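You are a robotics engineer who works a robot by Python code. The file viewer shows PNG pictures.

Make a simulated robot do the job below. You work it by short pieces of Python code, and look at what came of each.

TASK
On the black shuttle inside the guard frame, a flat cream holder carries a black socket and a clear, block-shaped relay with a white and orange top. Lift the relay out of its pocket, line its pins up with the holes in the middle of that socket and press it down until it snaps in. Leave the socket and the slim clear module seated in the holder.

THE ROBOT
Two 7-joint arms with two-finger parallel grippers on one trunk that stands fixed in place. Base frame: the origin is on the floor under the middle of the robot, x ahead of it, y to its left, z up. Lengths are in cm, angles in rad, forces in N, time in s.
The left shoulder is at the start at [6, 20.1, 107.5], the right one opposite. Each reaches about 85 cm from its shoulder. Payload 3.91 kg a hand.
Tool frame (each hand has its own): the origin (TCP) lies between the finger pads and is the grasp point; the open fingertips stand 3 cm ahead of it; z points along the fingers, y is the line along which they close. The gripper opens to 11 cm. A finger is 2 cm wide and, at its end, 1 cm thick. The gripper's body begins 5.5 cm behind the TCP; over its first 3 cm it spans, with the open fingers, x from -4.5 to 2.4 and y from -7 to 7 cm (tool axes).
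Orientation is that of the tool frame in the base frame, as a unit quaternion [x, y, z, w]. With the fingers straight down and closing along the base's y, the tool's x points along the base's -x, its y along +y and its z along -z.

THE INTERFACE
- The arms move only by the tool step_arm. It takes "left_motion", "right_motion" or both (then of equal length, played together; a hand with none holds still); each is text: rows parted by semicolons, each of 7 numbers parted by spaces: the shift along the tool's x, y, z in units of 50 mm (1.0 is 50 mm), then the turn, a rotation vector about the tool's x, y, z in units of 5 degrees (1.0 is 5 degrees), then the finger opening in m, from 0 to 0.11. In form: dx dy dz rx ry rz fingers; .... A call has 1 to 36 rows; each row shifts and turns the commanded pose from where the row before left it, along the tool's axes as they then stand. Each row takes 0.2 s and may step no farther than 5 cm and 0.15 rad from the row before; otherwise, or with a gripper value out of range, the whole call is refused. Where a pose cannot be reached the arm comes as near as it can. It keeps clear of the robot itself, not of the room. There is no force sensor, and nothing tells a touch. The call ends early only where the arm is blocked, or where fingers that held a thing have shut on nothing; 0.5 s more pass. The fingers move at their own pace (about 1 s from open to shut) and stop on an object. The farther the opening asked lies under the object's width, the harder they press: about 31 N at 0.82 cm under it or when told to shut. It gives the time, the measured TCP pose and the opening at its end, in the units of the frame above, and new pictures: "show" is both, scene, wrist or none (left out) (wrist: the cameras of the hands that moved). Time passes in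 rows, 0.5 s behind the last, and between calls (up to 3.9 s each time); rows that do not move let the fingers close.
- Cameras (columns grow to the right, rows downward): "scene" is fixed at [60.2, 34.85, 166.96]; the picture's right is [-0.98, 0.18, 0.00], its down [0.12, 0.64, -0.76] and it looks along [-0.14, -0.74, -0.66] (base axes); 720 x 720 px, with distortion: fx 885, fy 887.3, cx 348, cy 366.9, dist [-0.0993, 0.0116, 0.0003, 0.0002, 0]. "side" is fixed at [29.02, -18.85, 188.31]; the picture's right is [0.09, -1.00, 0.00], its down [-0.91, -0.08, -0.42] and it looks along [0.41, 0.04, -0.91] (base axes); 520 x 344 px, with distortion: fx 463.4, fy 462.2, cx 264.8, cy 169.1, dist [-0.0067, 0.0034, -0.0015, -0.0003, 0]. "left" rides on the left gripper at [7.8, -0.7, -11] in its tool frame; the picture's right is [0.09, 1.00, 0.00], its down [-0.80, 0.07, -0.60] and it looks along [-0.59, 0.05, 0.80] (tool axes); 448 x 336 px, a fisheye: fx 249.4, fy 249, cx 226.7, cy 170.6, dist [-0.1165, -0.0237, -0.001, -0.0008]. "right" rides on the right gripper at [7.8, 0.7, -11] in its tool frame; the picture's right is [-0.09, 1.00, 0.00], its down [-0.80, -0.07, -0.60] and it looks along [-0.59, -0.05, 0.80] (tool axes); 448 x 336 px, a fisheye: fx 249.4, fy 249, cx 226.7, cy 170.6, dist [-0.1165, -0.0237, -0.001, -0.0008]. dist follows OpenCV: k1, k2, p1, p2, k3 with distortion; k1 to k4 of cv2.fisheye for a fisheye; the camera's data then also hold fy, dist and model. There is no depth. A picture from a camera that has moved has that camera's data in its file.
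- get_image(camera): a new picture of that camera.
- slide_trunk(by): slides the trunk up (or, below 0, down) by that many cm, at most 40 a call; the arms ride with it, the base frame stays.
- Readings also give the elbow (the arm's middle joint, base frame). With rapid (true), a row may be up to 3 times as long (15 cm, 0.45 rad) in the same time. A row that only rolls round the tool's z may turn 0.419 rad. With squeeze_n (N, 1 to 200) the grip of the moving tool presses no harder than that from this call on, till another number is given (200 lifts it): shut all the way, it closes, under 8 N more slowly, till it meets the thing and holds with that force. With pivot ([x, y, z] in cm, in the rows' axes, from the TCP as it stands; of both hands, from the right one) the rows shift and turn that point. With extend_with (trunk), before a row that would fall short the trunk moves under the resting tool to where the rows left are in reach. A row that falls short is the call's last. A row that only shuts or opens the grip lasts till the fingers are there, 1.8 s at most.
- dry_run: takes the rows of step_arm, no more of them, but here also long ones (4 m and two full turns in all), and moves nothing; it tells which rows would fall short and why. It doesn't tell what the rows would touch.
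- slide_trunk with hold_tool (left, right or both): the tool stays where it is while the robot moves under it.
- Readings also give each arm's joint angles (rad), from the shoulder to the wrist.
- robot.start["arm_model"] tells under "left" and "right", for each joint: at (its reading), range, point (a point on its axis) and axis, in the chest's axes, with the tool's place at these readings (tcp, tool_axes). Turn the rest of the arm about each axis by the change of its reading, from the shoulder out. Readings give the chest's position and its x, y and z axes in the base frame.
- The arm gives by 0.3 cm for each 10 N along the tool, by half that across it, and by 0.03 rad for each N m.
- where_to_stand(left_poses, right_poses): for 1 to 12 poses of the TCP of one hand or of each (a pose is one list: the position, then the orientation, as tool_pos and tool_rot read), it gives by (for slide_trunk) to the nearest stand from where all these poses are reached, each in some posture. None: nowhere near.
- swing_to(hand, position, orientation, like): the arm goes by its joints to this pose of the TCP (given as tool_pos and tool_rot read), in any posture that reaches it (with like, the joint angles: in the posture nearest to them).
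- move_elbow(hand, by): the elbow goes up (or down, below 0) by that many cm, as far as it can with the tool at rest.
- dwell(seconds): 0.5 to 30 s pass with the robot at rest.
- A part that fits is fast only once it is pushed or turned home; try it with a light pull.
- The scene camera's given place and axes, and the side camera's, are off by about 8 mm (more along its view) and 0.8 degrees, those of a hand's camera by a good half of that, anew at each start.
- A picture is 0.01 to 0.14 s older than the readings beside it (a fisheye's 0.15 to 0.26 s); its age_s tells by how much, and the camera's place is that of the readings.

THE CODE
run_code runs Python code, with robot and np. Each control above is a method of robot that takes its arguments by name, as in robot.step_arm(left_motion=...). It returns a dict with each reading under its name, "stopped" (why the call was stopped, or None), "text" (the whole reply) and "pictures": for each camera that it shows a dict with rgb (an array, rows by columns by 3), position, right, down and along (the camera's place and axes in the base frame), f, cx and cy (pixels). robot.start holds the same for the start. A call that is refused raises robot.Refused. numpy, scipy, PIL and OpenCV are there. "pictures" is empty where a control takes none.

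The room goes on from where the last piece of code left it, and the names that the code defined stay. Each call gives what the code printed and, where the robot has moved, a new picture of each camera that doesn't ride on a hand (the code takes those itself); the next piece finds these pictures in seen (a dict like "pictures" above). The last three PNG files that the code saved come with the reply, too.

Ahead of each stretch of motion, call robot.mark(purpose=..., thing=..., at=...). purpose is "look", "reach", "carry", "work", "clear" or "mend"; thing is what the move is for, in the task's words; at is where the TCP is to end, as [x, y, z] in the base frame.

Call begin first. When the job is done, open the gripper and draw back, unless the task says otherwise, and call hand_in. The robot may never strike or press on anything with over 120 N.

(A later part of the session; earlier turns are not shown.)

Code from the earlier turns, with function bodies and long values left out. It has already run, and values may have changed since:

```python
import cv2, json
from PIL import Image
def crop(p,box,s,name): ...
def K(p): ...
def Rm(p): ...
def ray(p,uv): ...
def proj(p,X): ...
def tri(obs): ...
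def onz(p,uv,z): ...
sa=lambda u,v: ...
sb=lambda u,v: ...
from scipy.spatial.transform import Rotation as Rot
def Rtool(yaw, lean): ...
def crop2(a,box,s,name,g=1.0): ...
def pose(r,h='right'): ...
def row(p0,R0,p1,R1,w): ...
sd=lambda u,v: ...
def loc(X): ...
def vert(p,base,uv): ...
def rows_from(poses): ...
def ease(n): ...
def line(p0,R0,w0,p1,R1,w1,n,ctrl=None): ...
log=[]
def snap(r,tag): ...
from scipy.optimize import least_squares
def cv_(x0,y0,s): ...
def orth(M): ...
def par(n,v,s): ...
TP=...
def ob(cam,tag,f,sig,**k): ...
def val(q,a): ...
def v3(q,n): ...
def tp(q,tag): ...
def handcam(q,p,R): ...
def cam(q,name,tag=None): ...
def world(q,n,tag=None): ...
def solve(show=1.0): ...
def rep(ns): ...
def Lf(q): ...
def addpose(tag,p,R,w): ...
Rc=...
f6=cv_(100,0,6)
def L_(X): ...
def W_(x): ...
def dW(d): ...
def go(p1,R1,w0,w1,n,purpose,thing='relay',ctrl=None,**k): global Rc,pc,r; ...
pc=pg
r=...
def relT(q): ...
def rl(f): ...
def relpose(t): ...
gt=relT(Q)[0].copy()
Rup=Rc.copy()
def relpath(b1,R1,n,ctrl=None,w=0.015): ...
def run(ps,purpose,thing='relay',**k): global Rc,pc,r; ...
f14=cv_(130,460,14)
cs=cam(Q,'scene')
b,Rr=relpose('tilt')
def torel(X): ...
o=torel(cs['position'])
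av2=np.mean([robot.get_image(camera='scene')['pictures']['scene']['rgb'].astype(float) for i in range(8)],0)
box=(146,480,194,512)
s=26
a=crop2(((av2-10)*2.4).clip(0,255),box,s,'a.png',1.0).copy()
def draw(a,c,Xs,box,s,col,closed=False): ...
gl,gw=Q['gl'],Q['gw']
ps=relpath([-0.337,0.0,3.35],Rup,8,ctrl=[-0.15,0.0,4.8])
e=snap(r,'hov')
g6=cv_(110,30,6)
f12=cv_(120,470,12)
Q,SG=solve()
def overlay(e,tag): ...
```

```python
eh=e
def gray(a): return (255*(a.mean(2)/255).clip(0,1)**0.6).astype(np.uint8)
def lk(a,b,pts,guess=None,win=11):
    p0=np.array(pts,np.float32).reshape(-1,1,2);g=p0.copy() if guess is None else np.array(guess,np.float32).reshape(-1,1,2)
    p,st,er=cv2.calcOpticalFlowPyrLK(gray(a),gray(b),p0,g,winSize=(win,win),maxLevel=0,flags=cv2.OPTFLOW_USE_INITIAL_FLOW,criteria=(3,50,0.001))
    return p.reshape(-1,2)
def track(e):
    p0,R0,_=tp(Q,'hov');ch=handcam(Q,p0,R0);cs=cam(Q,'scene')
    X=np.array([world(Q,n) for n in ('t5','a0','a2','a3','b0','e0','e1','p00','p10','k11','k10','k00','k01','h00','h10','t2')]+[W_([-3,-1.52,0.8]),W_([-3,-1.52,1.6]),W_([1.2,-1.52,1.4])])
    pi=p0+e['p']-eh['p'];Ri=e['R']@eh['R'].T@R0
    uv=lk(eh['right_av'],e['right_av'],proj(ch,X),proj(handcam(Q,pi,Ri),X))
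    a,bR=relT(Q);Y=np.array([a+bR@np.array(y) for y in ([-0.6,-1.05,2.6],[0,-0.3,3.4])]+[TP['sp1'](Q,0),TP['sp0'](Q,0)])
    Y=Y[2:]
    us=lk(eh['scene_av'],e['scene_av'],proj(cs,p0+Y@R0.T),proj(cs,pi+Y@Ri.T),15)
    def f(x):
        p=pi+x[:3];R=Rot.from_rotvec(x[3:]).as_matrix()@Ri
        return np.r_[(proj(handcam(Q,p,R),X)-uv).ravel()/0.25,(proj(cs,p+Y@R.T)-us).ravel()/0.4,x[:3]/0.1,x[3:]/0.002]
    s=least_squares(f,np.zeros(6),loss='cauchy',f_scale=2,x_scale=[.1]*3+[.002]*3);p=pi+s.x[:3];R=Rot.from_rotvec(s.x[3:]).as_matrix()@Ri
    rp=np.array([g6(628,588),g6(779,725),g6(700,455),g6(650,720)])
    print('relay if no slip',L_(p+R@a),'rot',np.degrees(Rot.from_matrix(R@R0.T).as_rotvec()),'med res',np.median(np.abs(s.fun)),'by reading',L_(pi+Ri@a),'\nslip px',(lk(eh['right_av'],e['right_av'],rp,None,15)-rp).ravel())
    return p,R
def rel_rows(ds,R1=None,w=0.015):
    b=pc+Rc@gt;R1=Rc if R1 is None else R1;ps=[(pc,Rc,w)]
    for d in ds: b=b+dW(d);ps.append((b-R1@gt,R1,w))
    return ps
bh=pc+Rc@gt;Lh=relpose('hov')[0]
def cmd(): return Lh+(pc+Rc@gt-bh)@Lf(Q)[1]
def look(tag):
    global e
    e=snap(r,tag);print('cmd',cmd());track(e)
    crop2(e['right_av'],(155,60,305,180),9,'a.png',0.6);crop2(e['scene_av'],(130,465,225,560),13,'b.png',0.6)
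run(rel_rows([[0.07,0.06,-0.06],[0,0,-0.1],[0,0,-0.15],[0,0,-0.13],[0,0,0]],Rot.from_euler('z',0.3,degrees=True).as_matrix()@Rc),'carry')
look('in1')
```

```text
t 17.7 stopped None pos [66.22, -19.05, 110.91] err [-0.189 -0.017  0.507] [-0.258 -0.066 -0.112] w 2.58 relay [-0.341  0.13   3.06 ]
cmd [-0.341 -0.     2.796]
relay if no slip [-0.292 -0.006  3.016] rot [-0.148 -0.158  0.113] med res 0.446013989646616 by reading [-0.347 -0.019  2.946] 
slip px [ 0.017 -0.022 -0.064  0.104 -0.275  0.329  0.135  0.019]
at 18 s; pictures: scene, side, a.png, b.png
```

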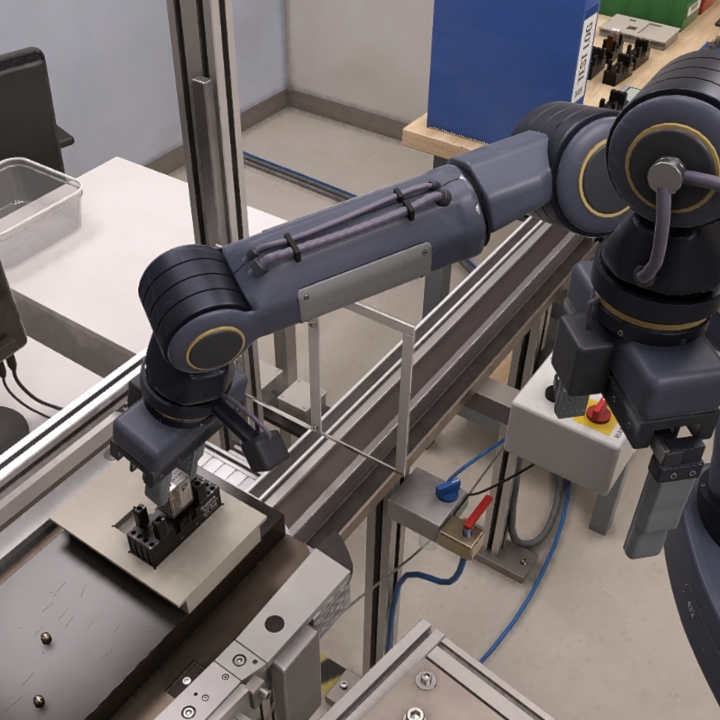

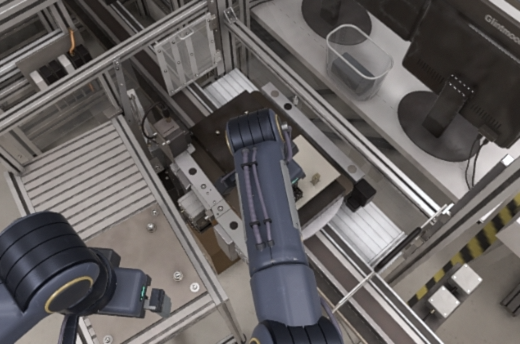

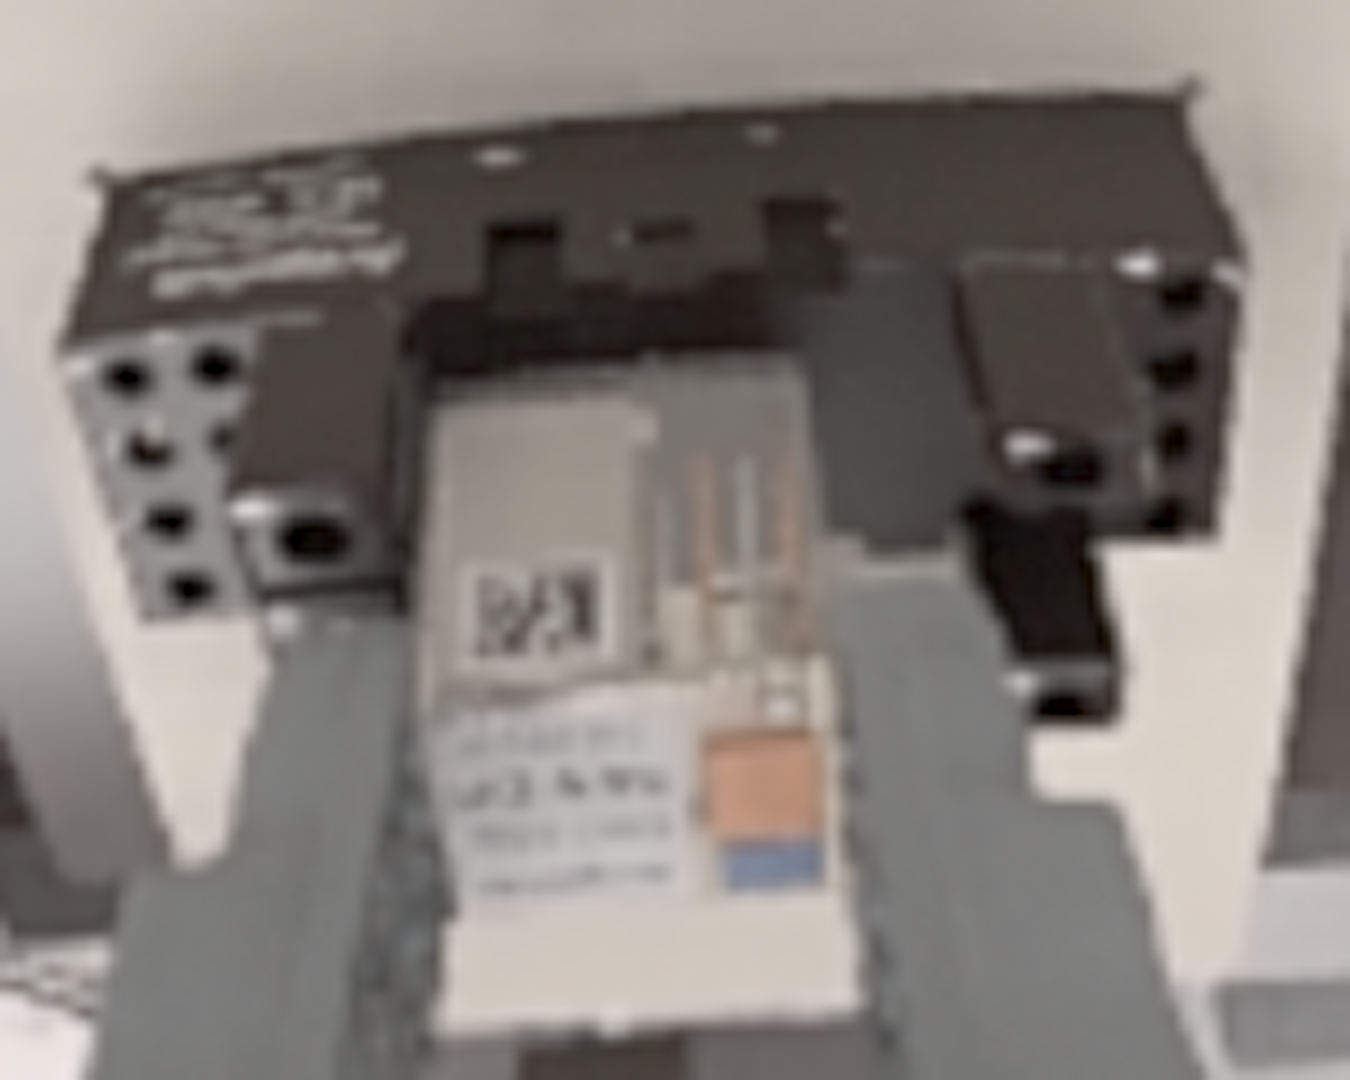

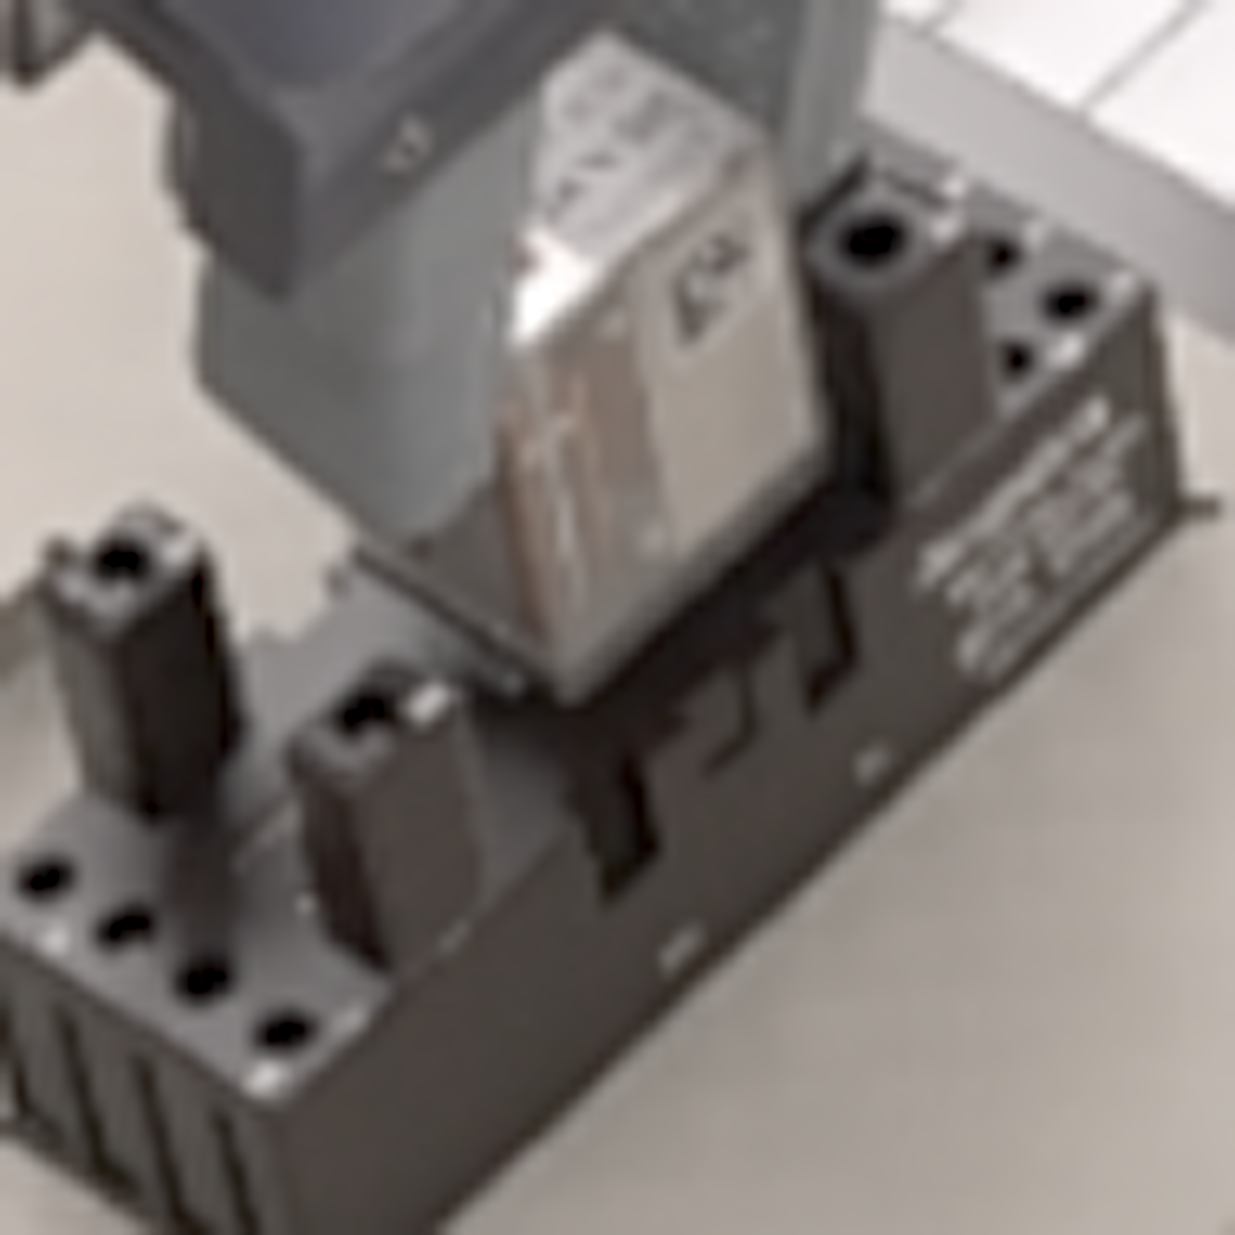

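```python
run(rel_rows([[-0.04,0,-0.1],[0,0,-0.15],[0,0,-0.15],[0,0,0]]),'work')
look('in2')
```

```text
t 18.6 stopped None pos [66.2, -19.04, 110.9] err [-0.181  0.021  0.897] [-0.344 -0.276 -0.099] w 2.58 relay [-0.34   0.129  3.052]
cmd [-0.381 -0.     2.396]
relay if no slip [-0.292 -0.007  3.016] rot [-0.205 -0.418  0.086] med res 0.40286363976292705 by reading [-0.346 -0.02   2.939] 
slip px [ 0.04  -0.02  -0.063  0.157 -0.438  0.433  0.222  0.025]
at 19 s; pictures: scene, side, a.png, b.png
```

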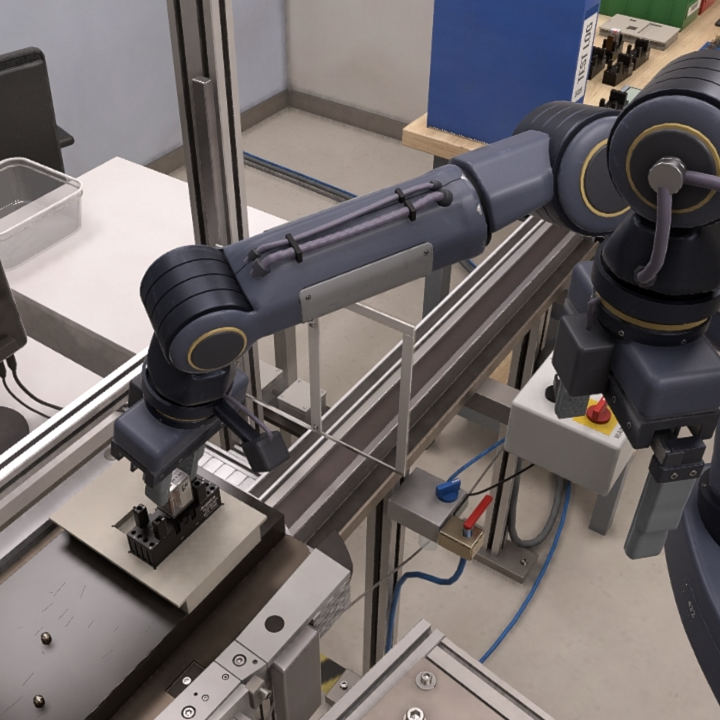

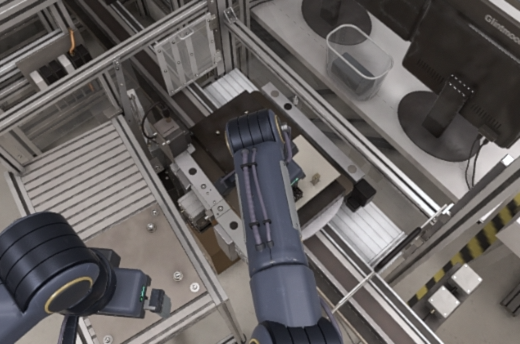

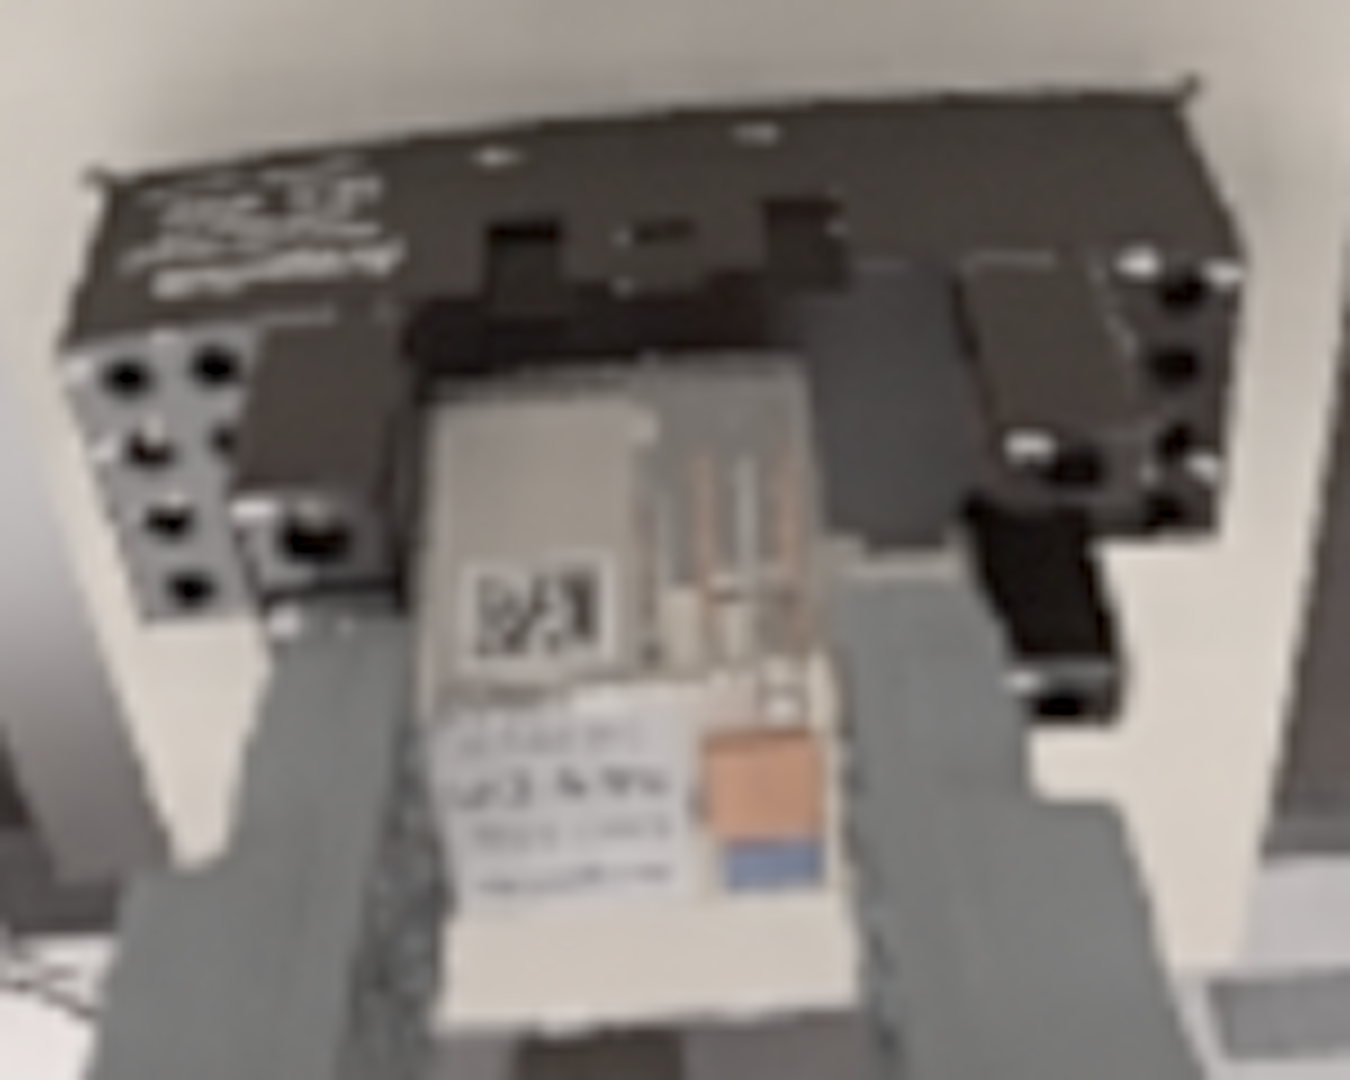

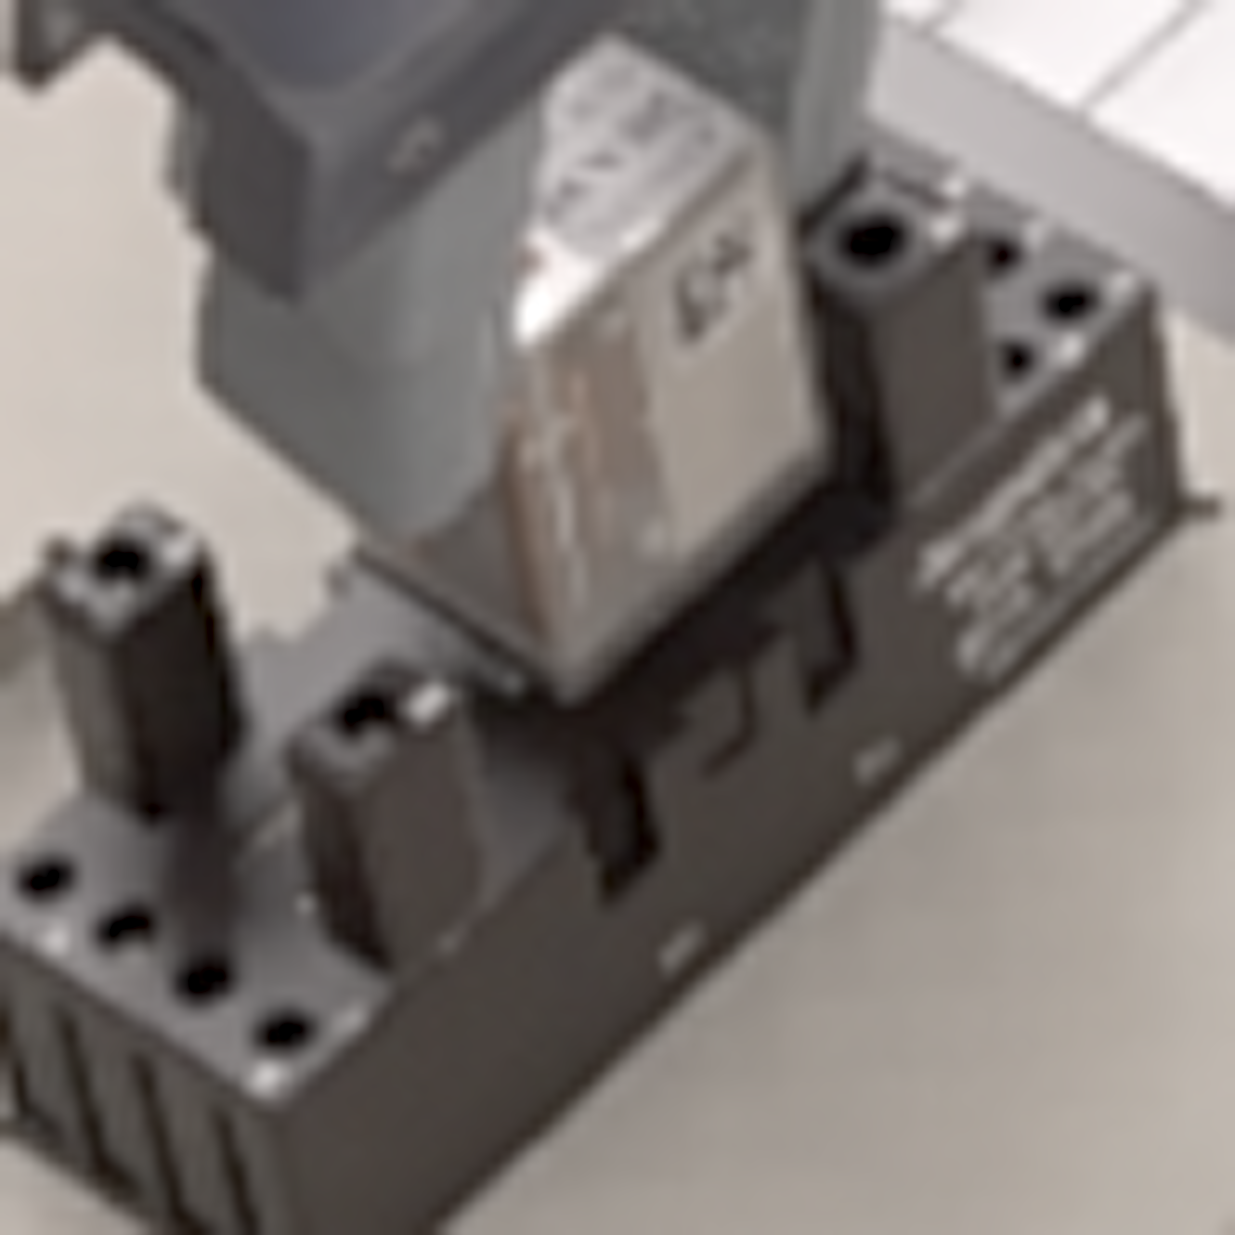

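```python
f26=cv_(146,480,26)
par('pl',0.57,0.1);par('po',0,0.03)
def pin(k,sv_): return rl(lambda q:(q['po']+k*((q['sa']+q['sb'])/2-q['cu'])/2,sv_*q['sv'],-q['pl']))
TP.update(n1=pin(1.5,1),n2=pin(1.5,-1),n3=pin(0.5,-1),n4=pin(-0.5,-1))
ob('scene','tilt',f26,0.3,n1=(338,512),n2=(568,585),n3=(690,505),n4=(808,432))
Qold=dict(Q)
Q2,SG2=solve()
Q=Q2;SG=SG2
rep(['zd','pl','po','rv0','rv1','pv1','pu0','pu1','gl','gw','gh','gr1'])
for t in ('grip','up','hov'): print(t,relpose(t)[0],relpose(t)[1][:,2],relpose(t)[1][1,0])
track(e)
eu=[x for x in log if x['tag']=='up'][0]
b,Rr=relpose('up');gl,gw=Q['gl'],Q['gw']
for c,im,box,s,nm in ((cam(Q,'scene'),eu['scene_av'],(100,475,155,540),20,'a.png'),(cam(Q,'hand','up'),eu['right_av'],(195,62,255,122),20,'b.png')):
    a=crop2(im,box,s,None,0.9).copy()
    draw(a,c,W_(b+np.array([[-gl,-gw,0],[gl,-gw,0],[gl,gw,0],[-gl,gw,0]])@Rr.T),box,s,(0,255,0),True)
    for z in (0,-0.8): draw(a,c,W_(np.array([1.985,3.92,z])+np.array([[-gl,-gw,0],[gl,-gw,0],[gl,gw,0],[-gl,gw,0]])),box,s,(255,0,0),True)
    Image.fromarray(a).save(nm)
```

```text
res ('hand', 'wayS', 'h01') [ 1.151 -1.036]
  res ('hand', 'start', 'h00') [-0.641  1.52 ]
  res ('scene', 'up', 'G00') [ 1.45  -0.681]
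  res ('scene', 'tilt', 'g00') [-0.769 -0.892]
{'zd': (2.48, 0.03), 'pl': (0.579, 0.032), 'po': (-0.033, 0.024), 'rv0': (2.964, 0.04), 'rv1': (4.923, 0.048), 'pv1': (5.049, 0.042), 'pu0': (0.571, 0.033), 'pu1': (3.408, 0.036), 'gl': (1.317, 0.016), 'gw': (1.052, 0.018), 'gh': (3.427, 0.048), 'gr1': (-0.004, 0.011)}
grip [ 1.955  4.024 -0.302] [-0.01  -0.005  1.   ] 0.005848824474901817
up [1.991 3.946 4.137] [-0.01  -0.005  1.   ] 0.00687323412348427
hov [-0.414 -0.066  3.236] [-0.006 -0.006  1.   ] 0.009969748874882807
relay if no slip [-0.294 -0.013  3.016] rot [-0.205 -0.418  0.086] med res 0.40429496467094594 by reading [-0.349 -0.027  2.939] 
slip px [ 0.04  -0.02  -0.063  0.157 -0.438  0.433  0.222  0.025]
at 19 s; pictures: a.png, b.png
```

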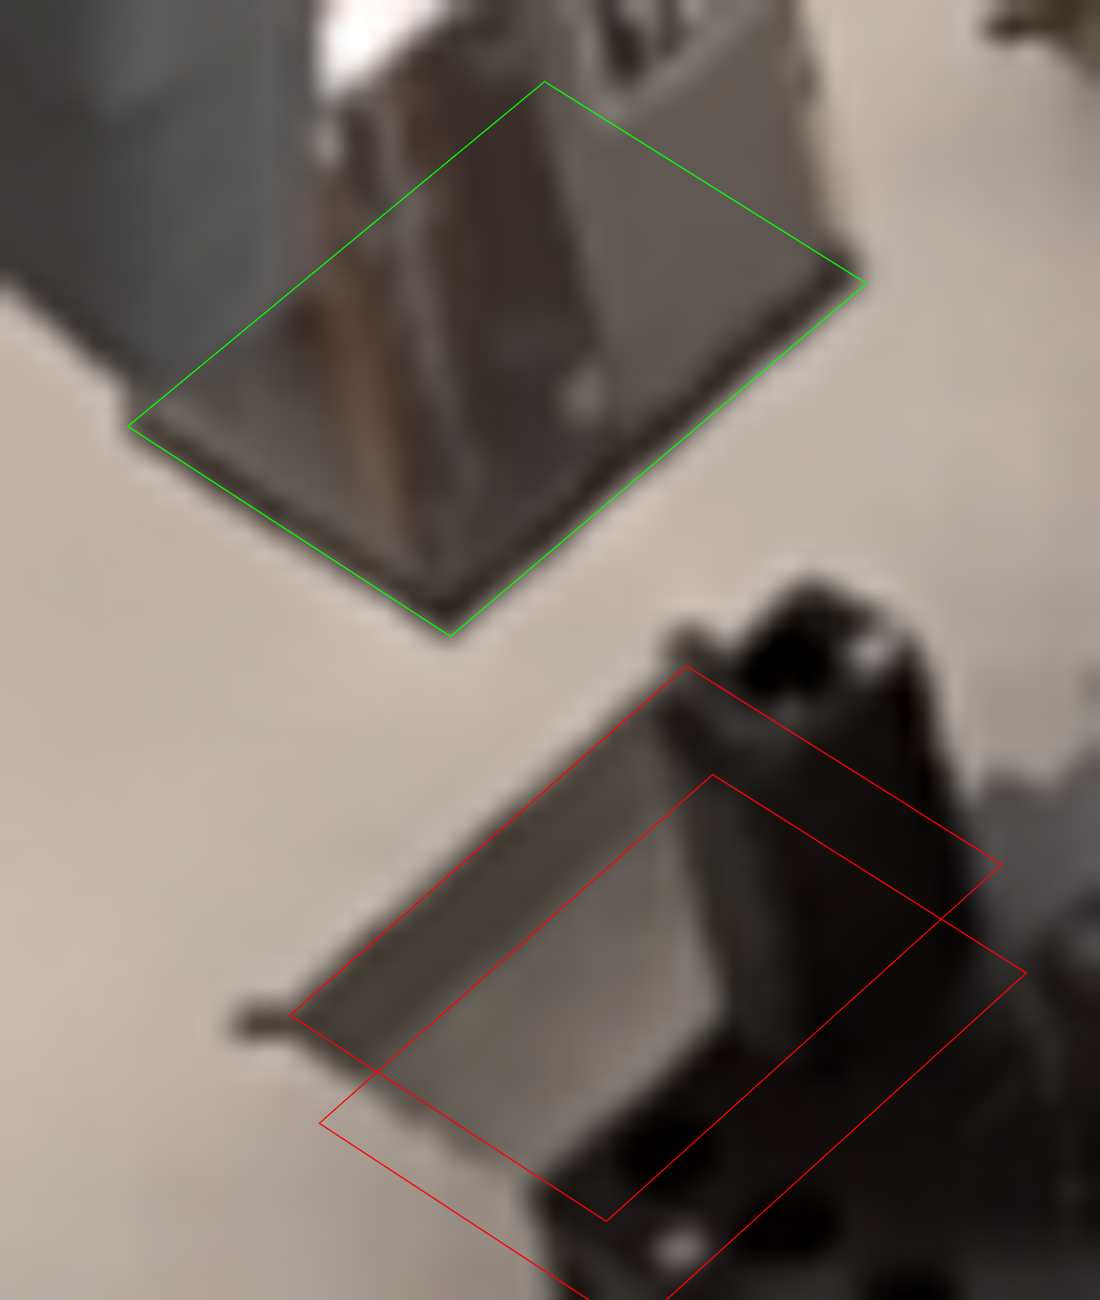

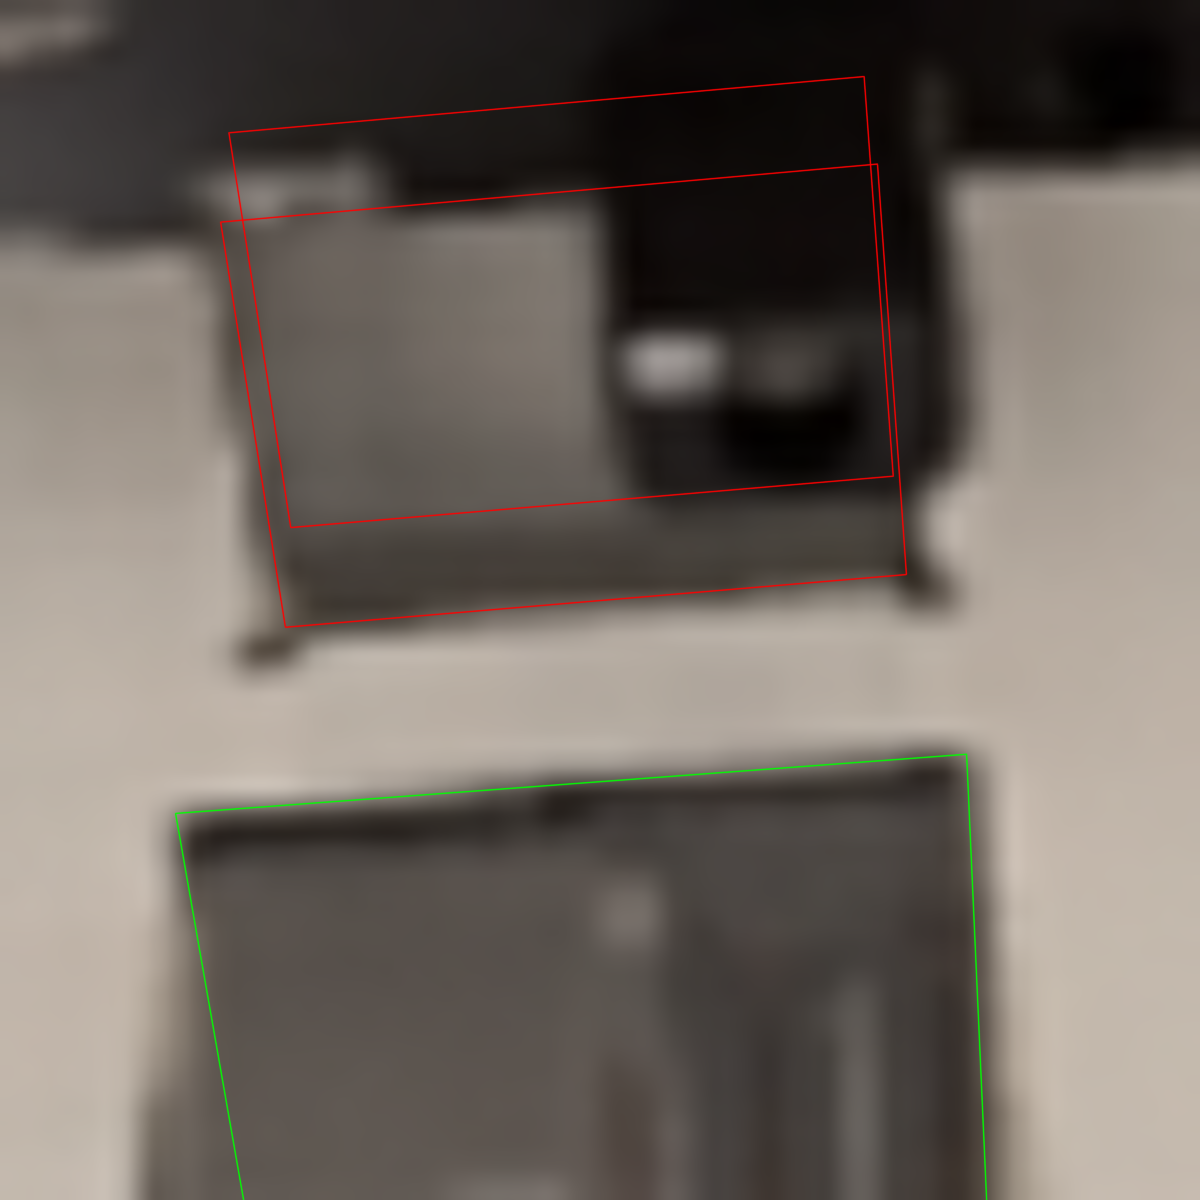

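```python
run(rel_rows([[0,0,0.3],[0,0,0.18],[0,0.05,0],[0,0.05,0],[0,0.05,0],[0,0,0]]),'work')
look('in3')
```

```text
t 19.9 stopped None pos [66.22, -19.08, 110.76] err [-0.267  0.087  0.277] [-0.424  0.125 -0.147] w 2.58 relay [-0.387  0.151  2.906]
cmd [-0.381  0.15   2.876]
relay if no slip [-0.37   0.063  2.919] rot [-0.205  0.018  0.057] med res 0.4904159026036723 by reading [-0.396 -0.006  2.797] 
slip px [ 0.024 -0.008 -0.034  0.045 -0.281  0.383  0.063  0.015]
at 20 s; pictures: scene, side, a.png, b.png
```

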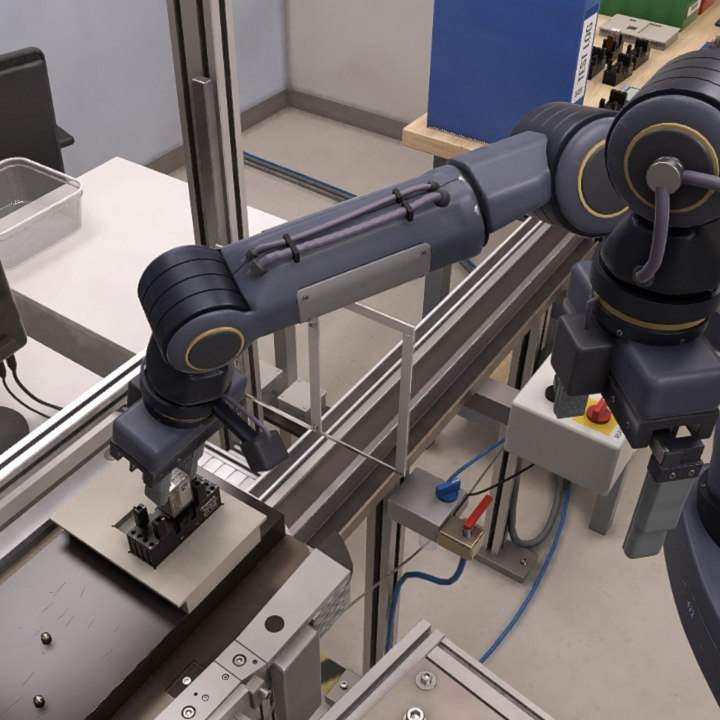

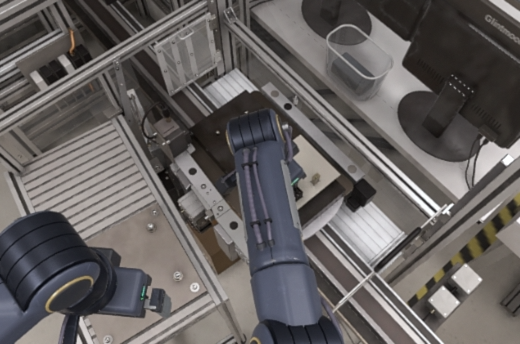

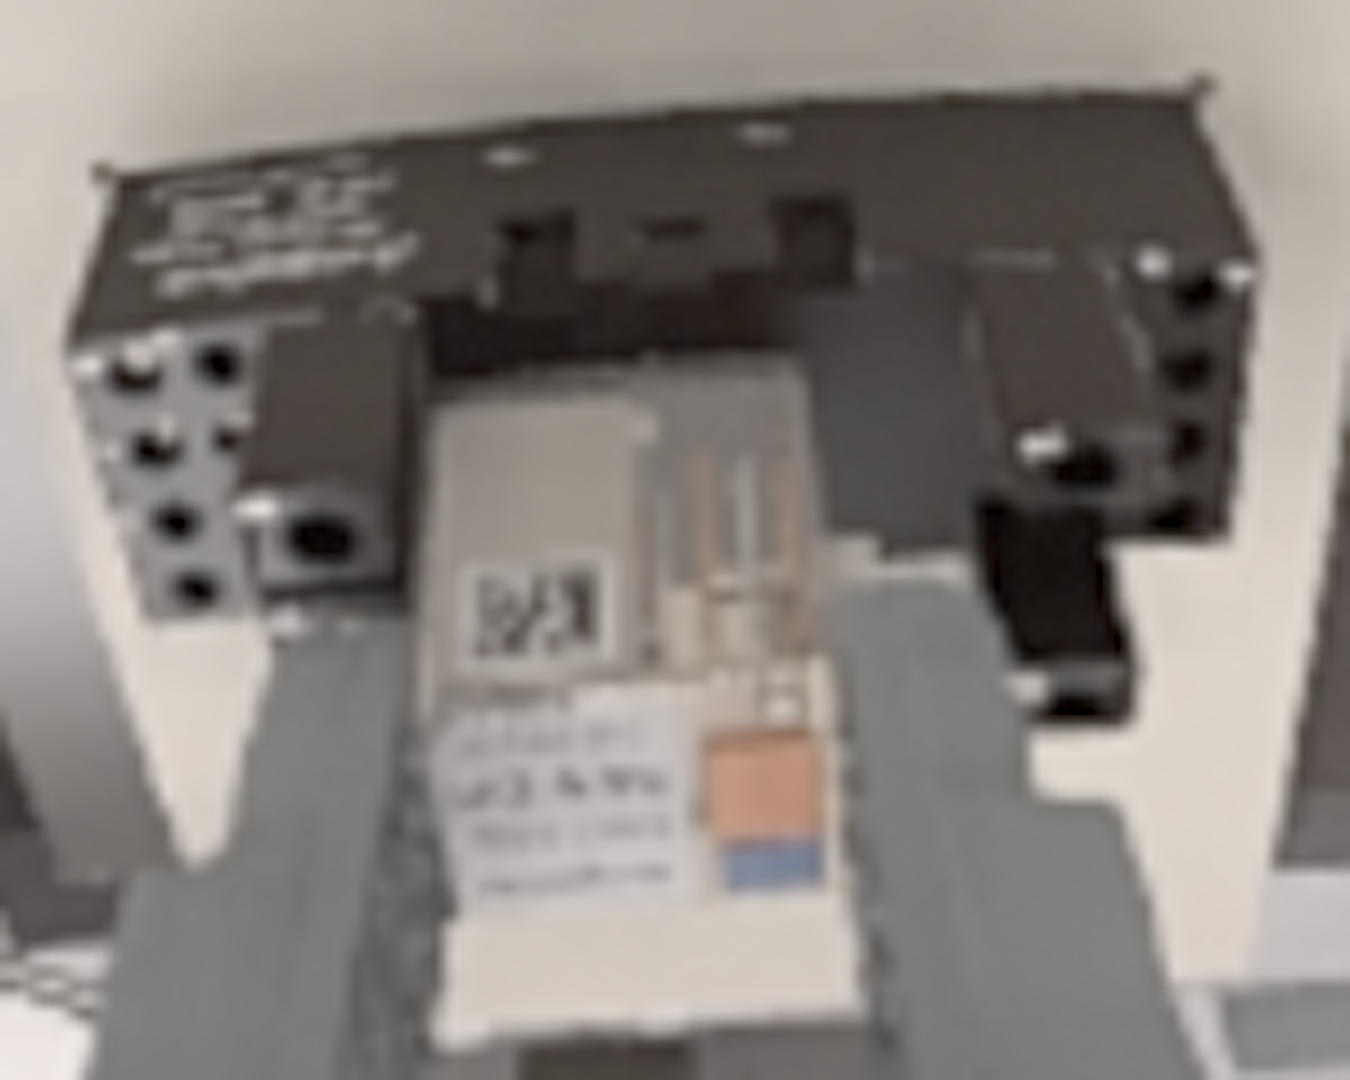

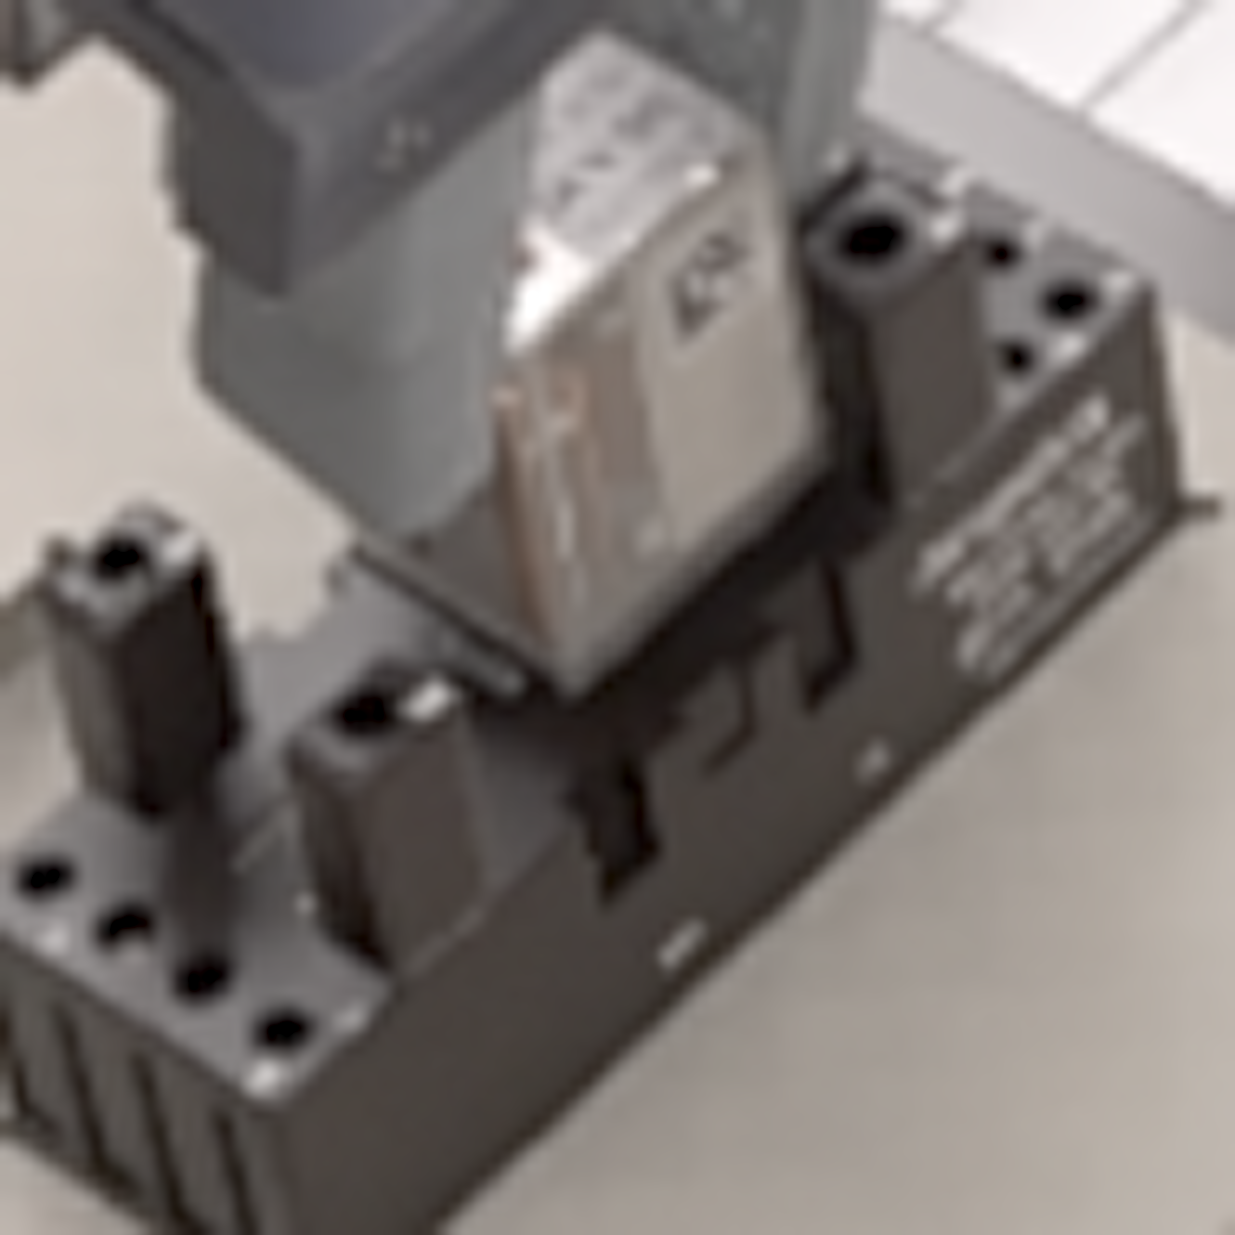

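```python
run(rel_rows([[0,-0.06,-0.12],[0,-0.02,-0.2],[0,0,-0.2],[0,0.02,-0.2],[0,0.02,-0.2],[0,0,0]]),'work')
look('in4')
```

```text
t 21.2 stopped None pos [66.25, -19.13, 110.61] err [-0.209  0.009  1.047] [-0.545 -0.211 -0.277] w 2.58 relay [-0.388  0.238  2.76 ]
cmd [-0.381  0.11   1.956]
relay if no slip [-0.361  0.06   2.702] rot [-0.596 -0.329 -0.025] med res 0.4565410467490949 by reading [-0.397  0.081  2.65 ] 
slip px [ 0.007 -0.047  0.056 -0.072 -0.233  0.515 -0.053 -0.009]
at 21 s; pictures: scene, side, a.png, b.png
```

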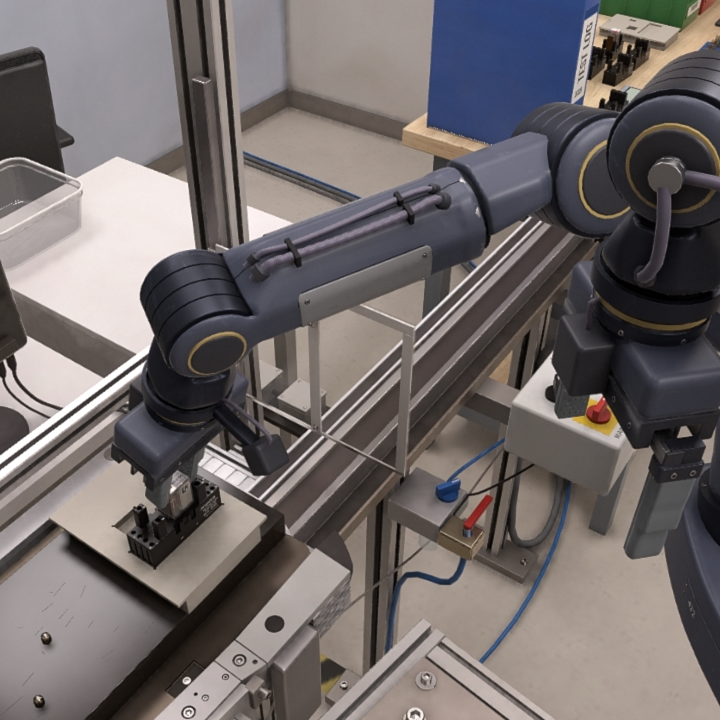

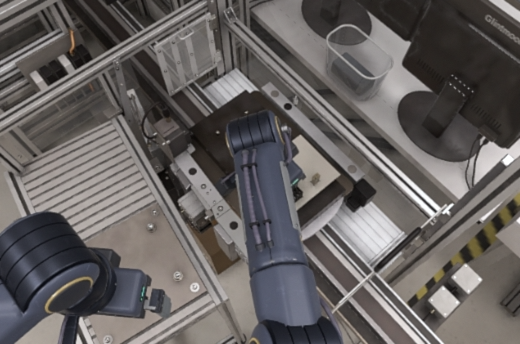

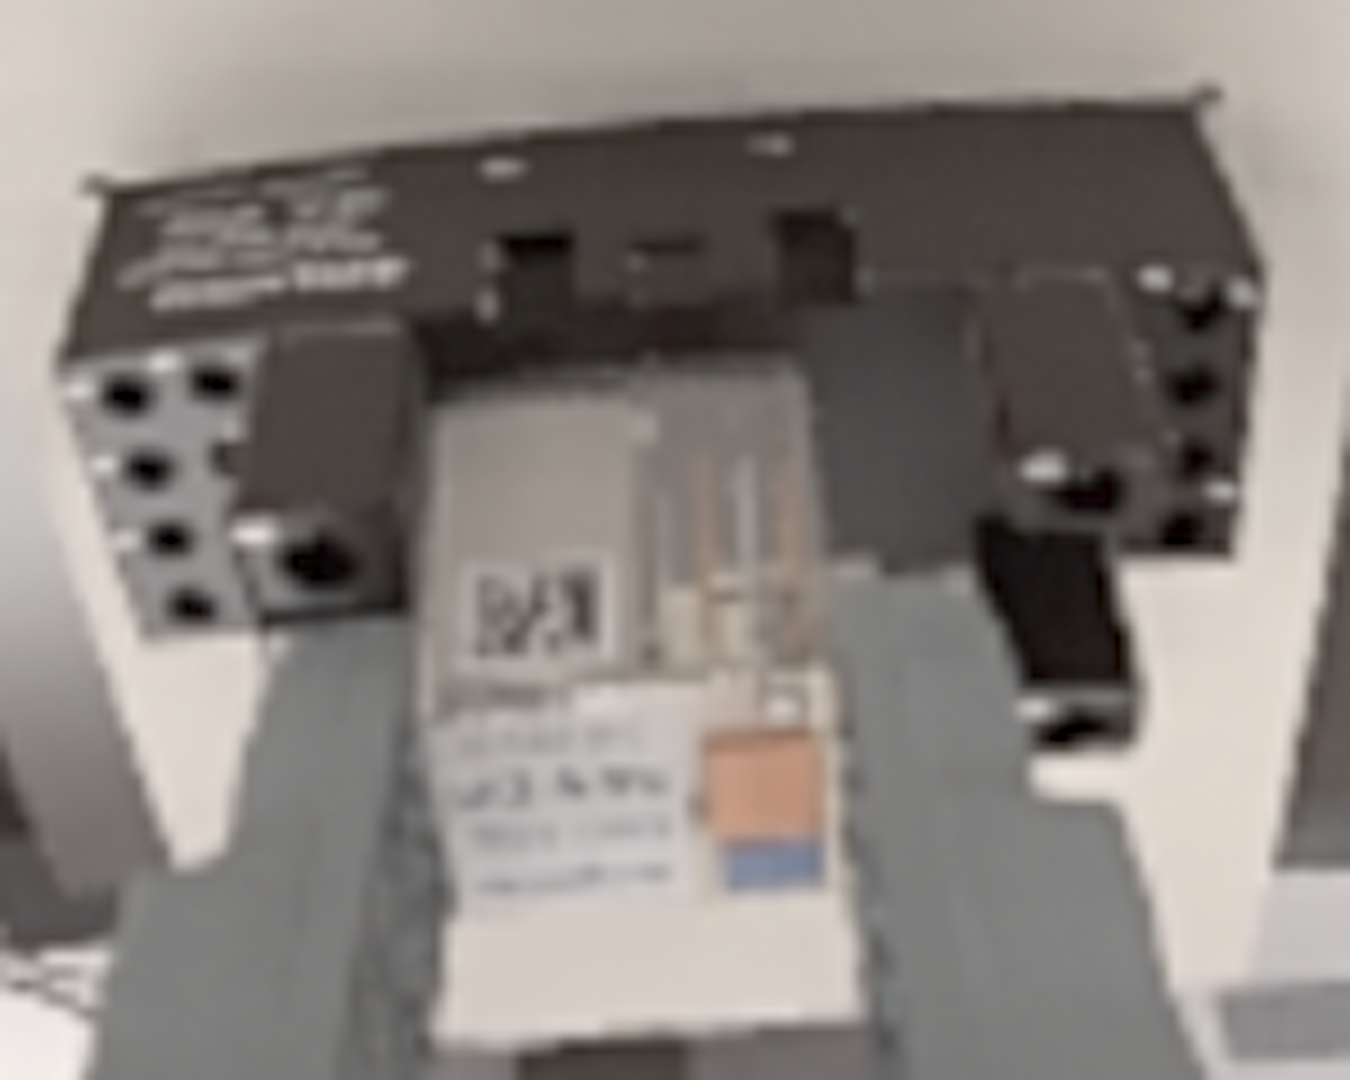

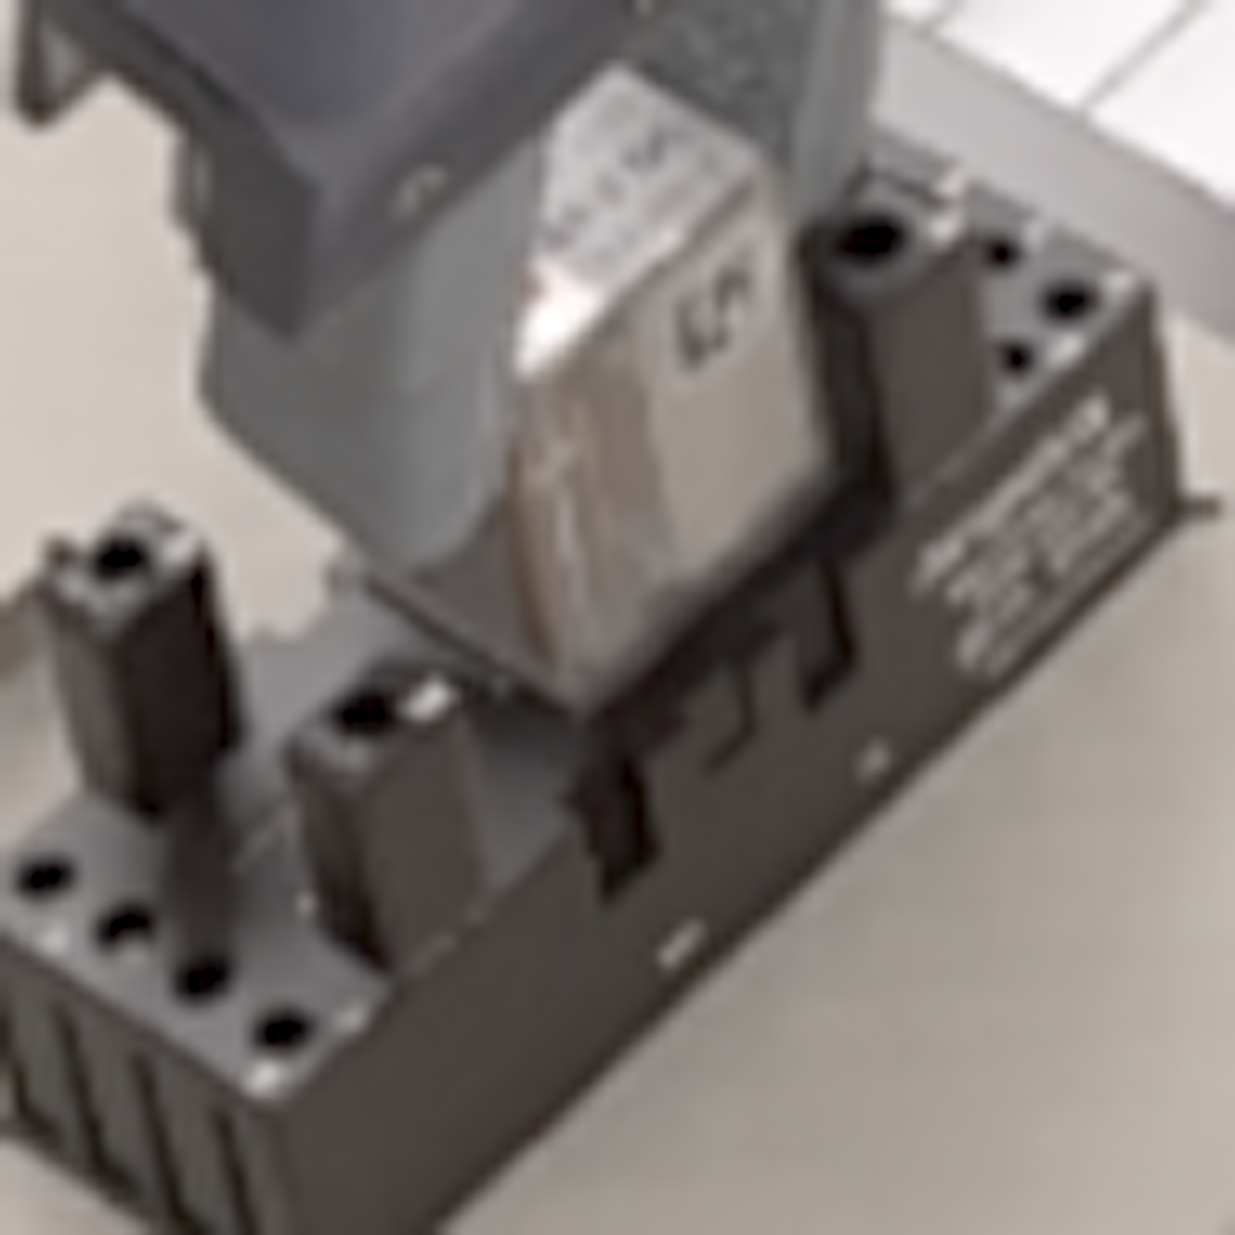

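```python
Ru=lambda d:Rot.from_rotvec(np.radians(d)*dW([1,0,0])).as_matrix()
run(rel_rows([[0,0.01,-0.2],[0,0.01,-0.2],[0,0,-0.15],[0,0,0]],Ru(0.7)@Rc),'work')
look('in5')
```

```text
t 22.2 stopped None pos [66.12, -19.07, 110.33] err [-0.399  0.129  1.31 ] [-0.528 -0.654 -0.187] w 2.58 relay [-0.406  0.066  2.475]
cmd [-0.381  0.13   1.406]
relay if no slip [-0.36   0.075  2.587] rot [-0.114 -0.326 -0.077] med res 0.533371958438849 by reading [-0.414 -0.091  2.366] 
slip px [ 0.013 -0.031  0.01   0.069 -0.71   0.862  0.1    0.019]
at 22 s; pictures: scene, side, a.png, b.png
```

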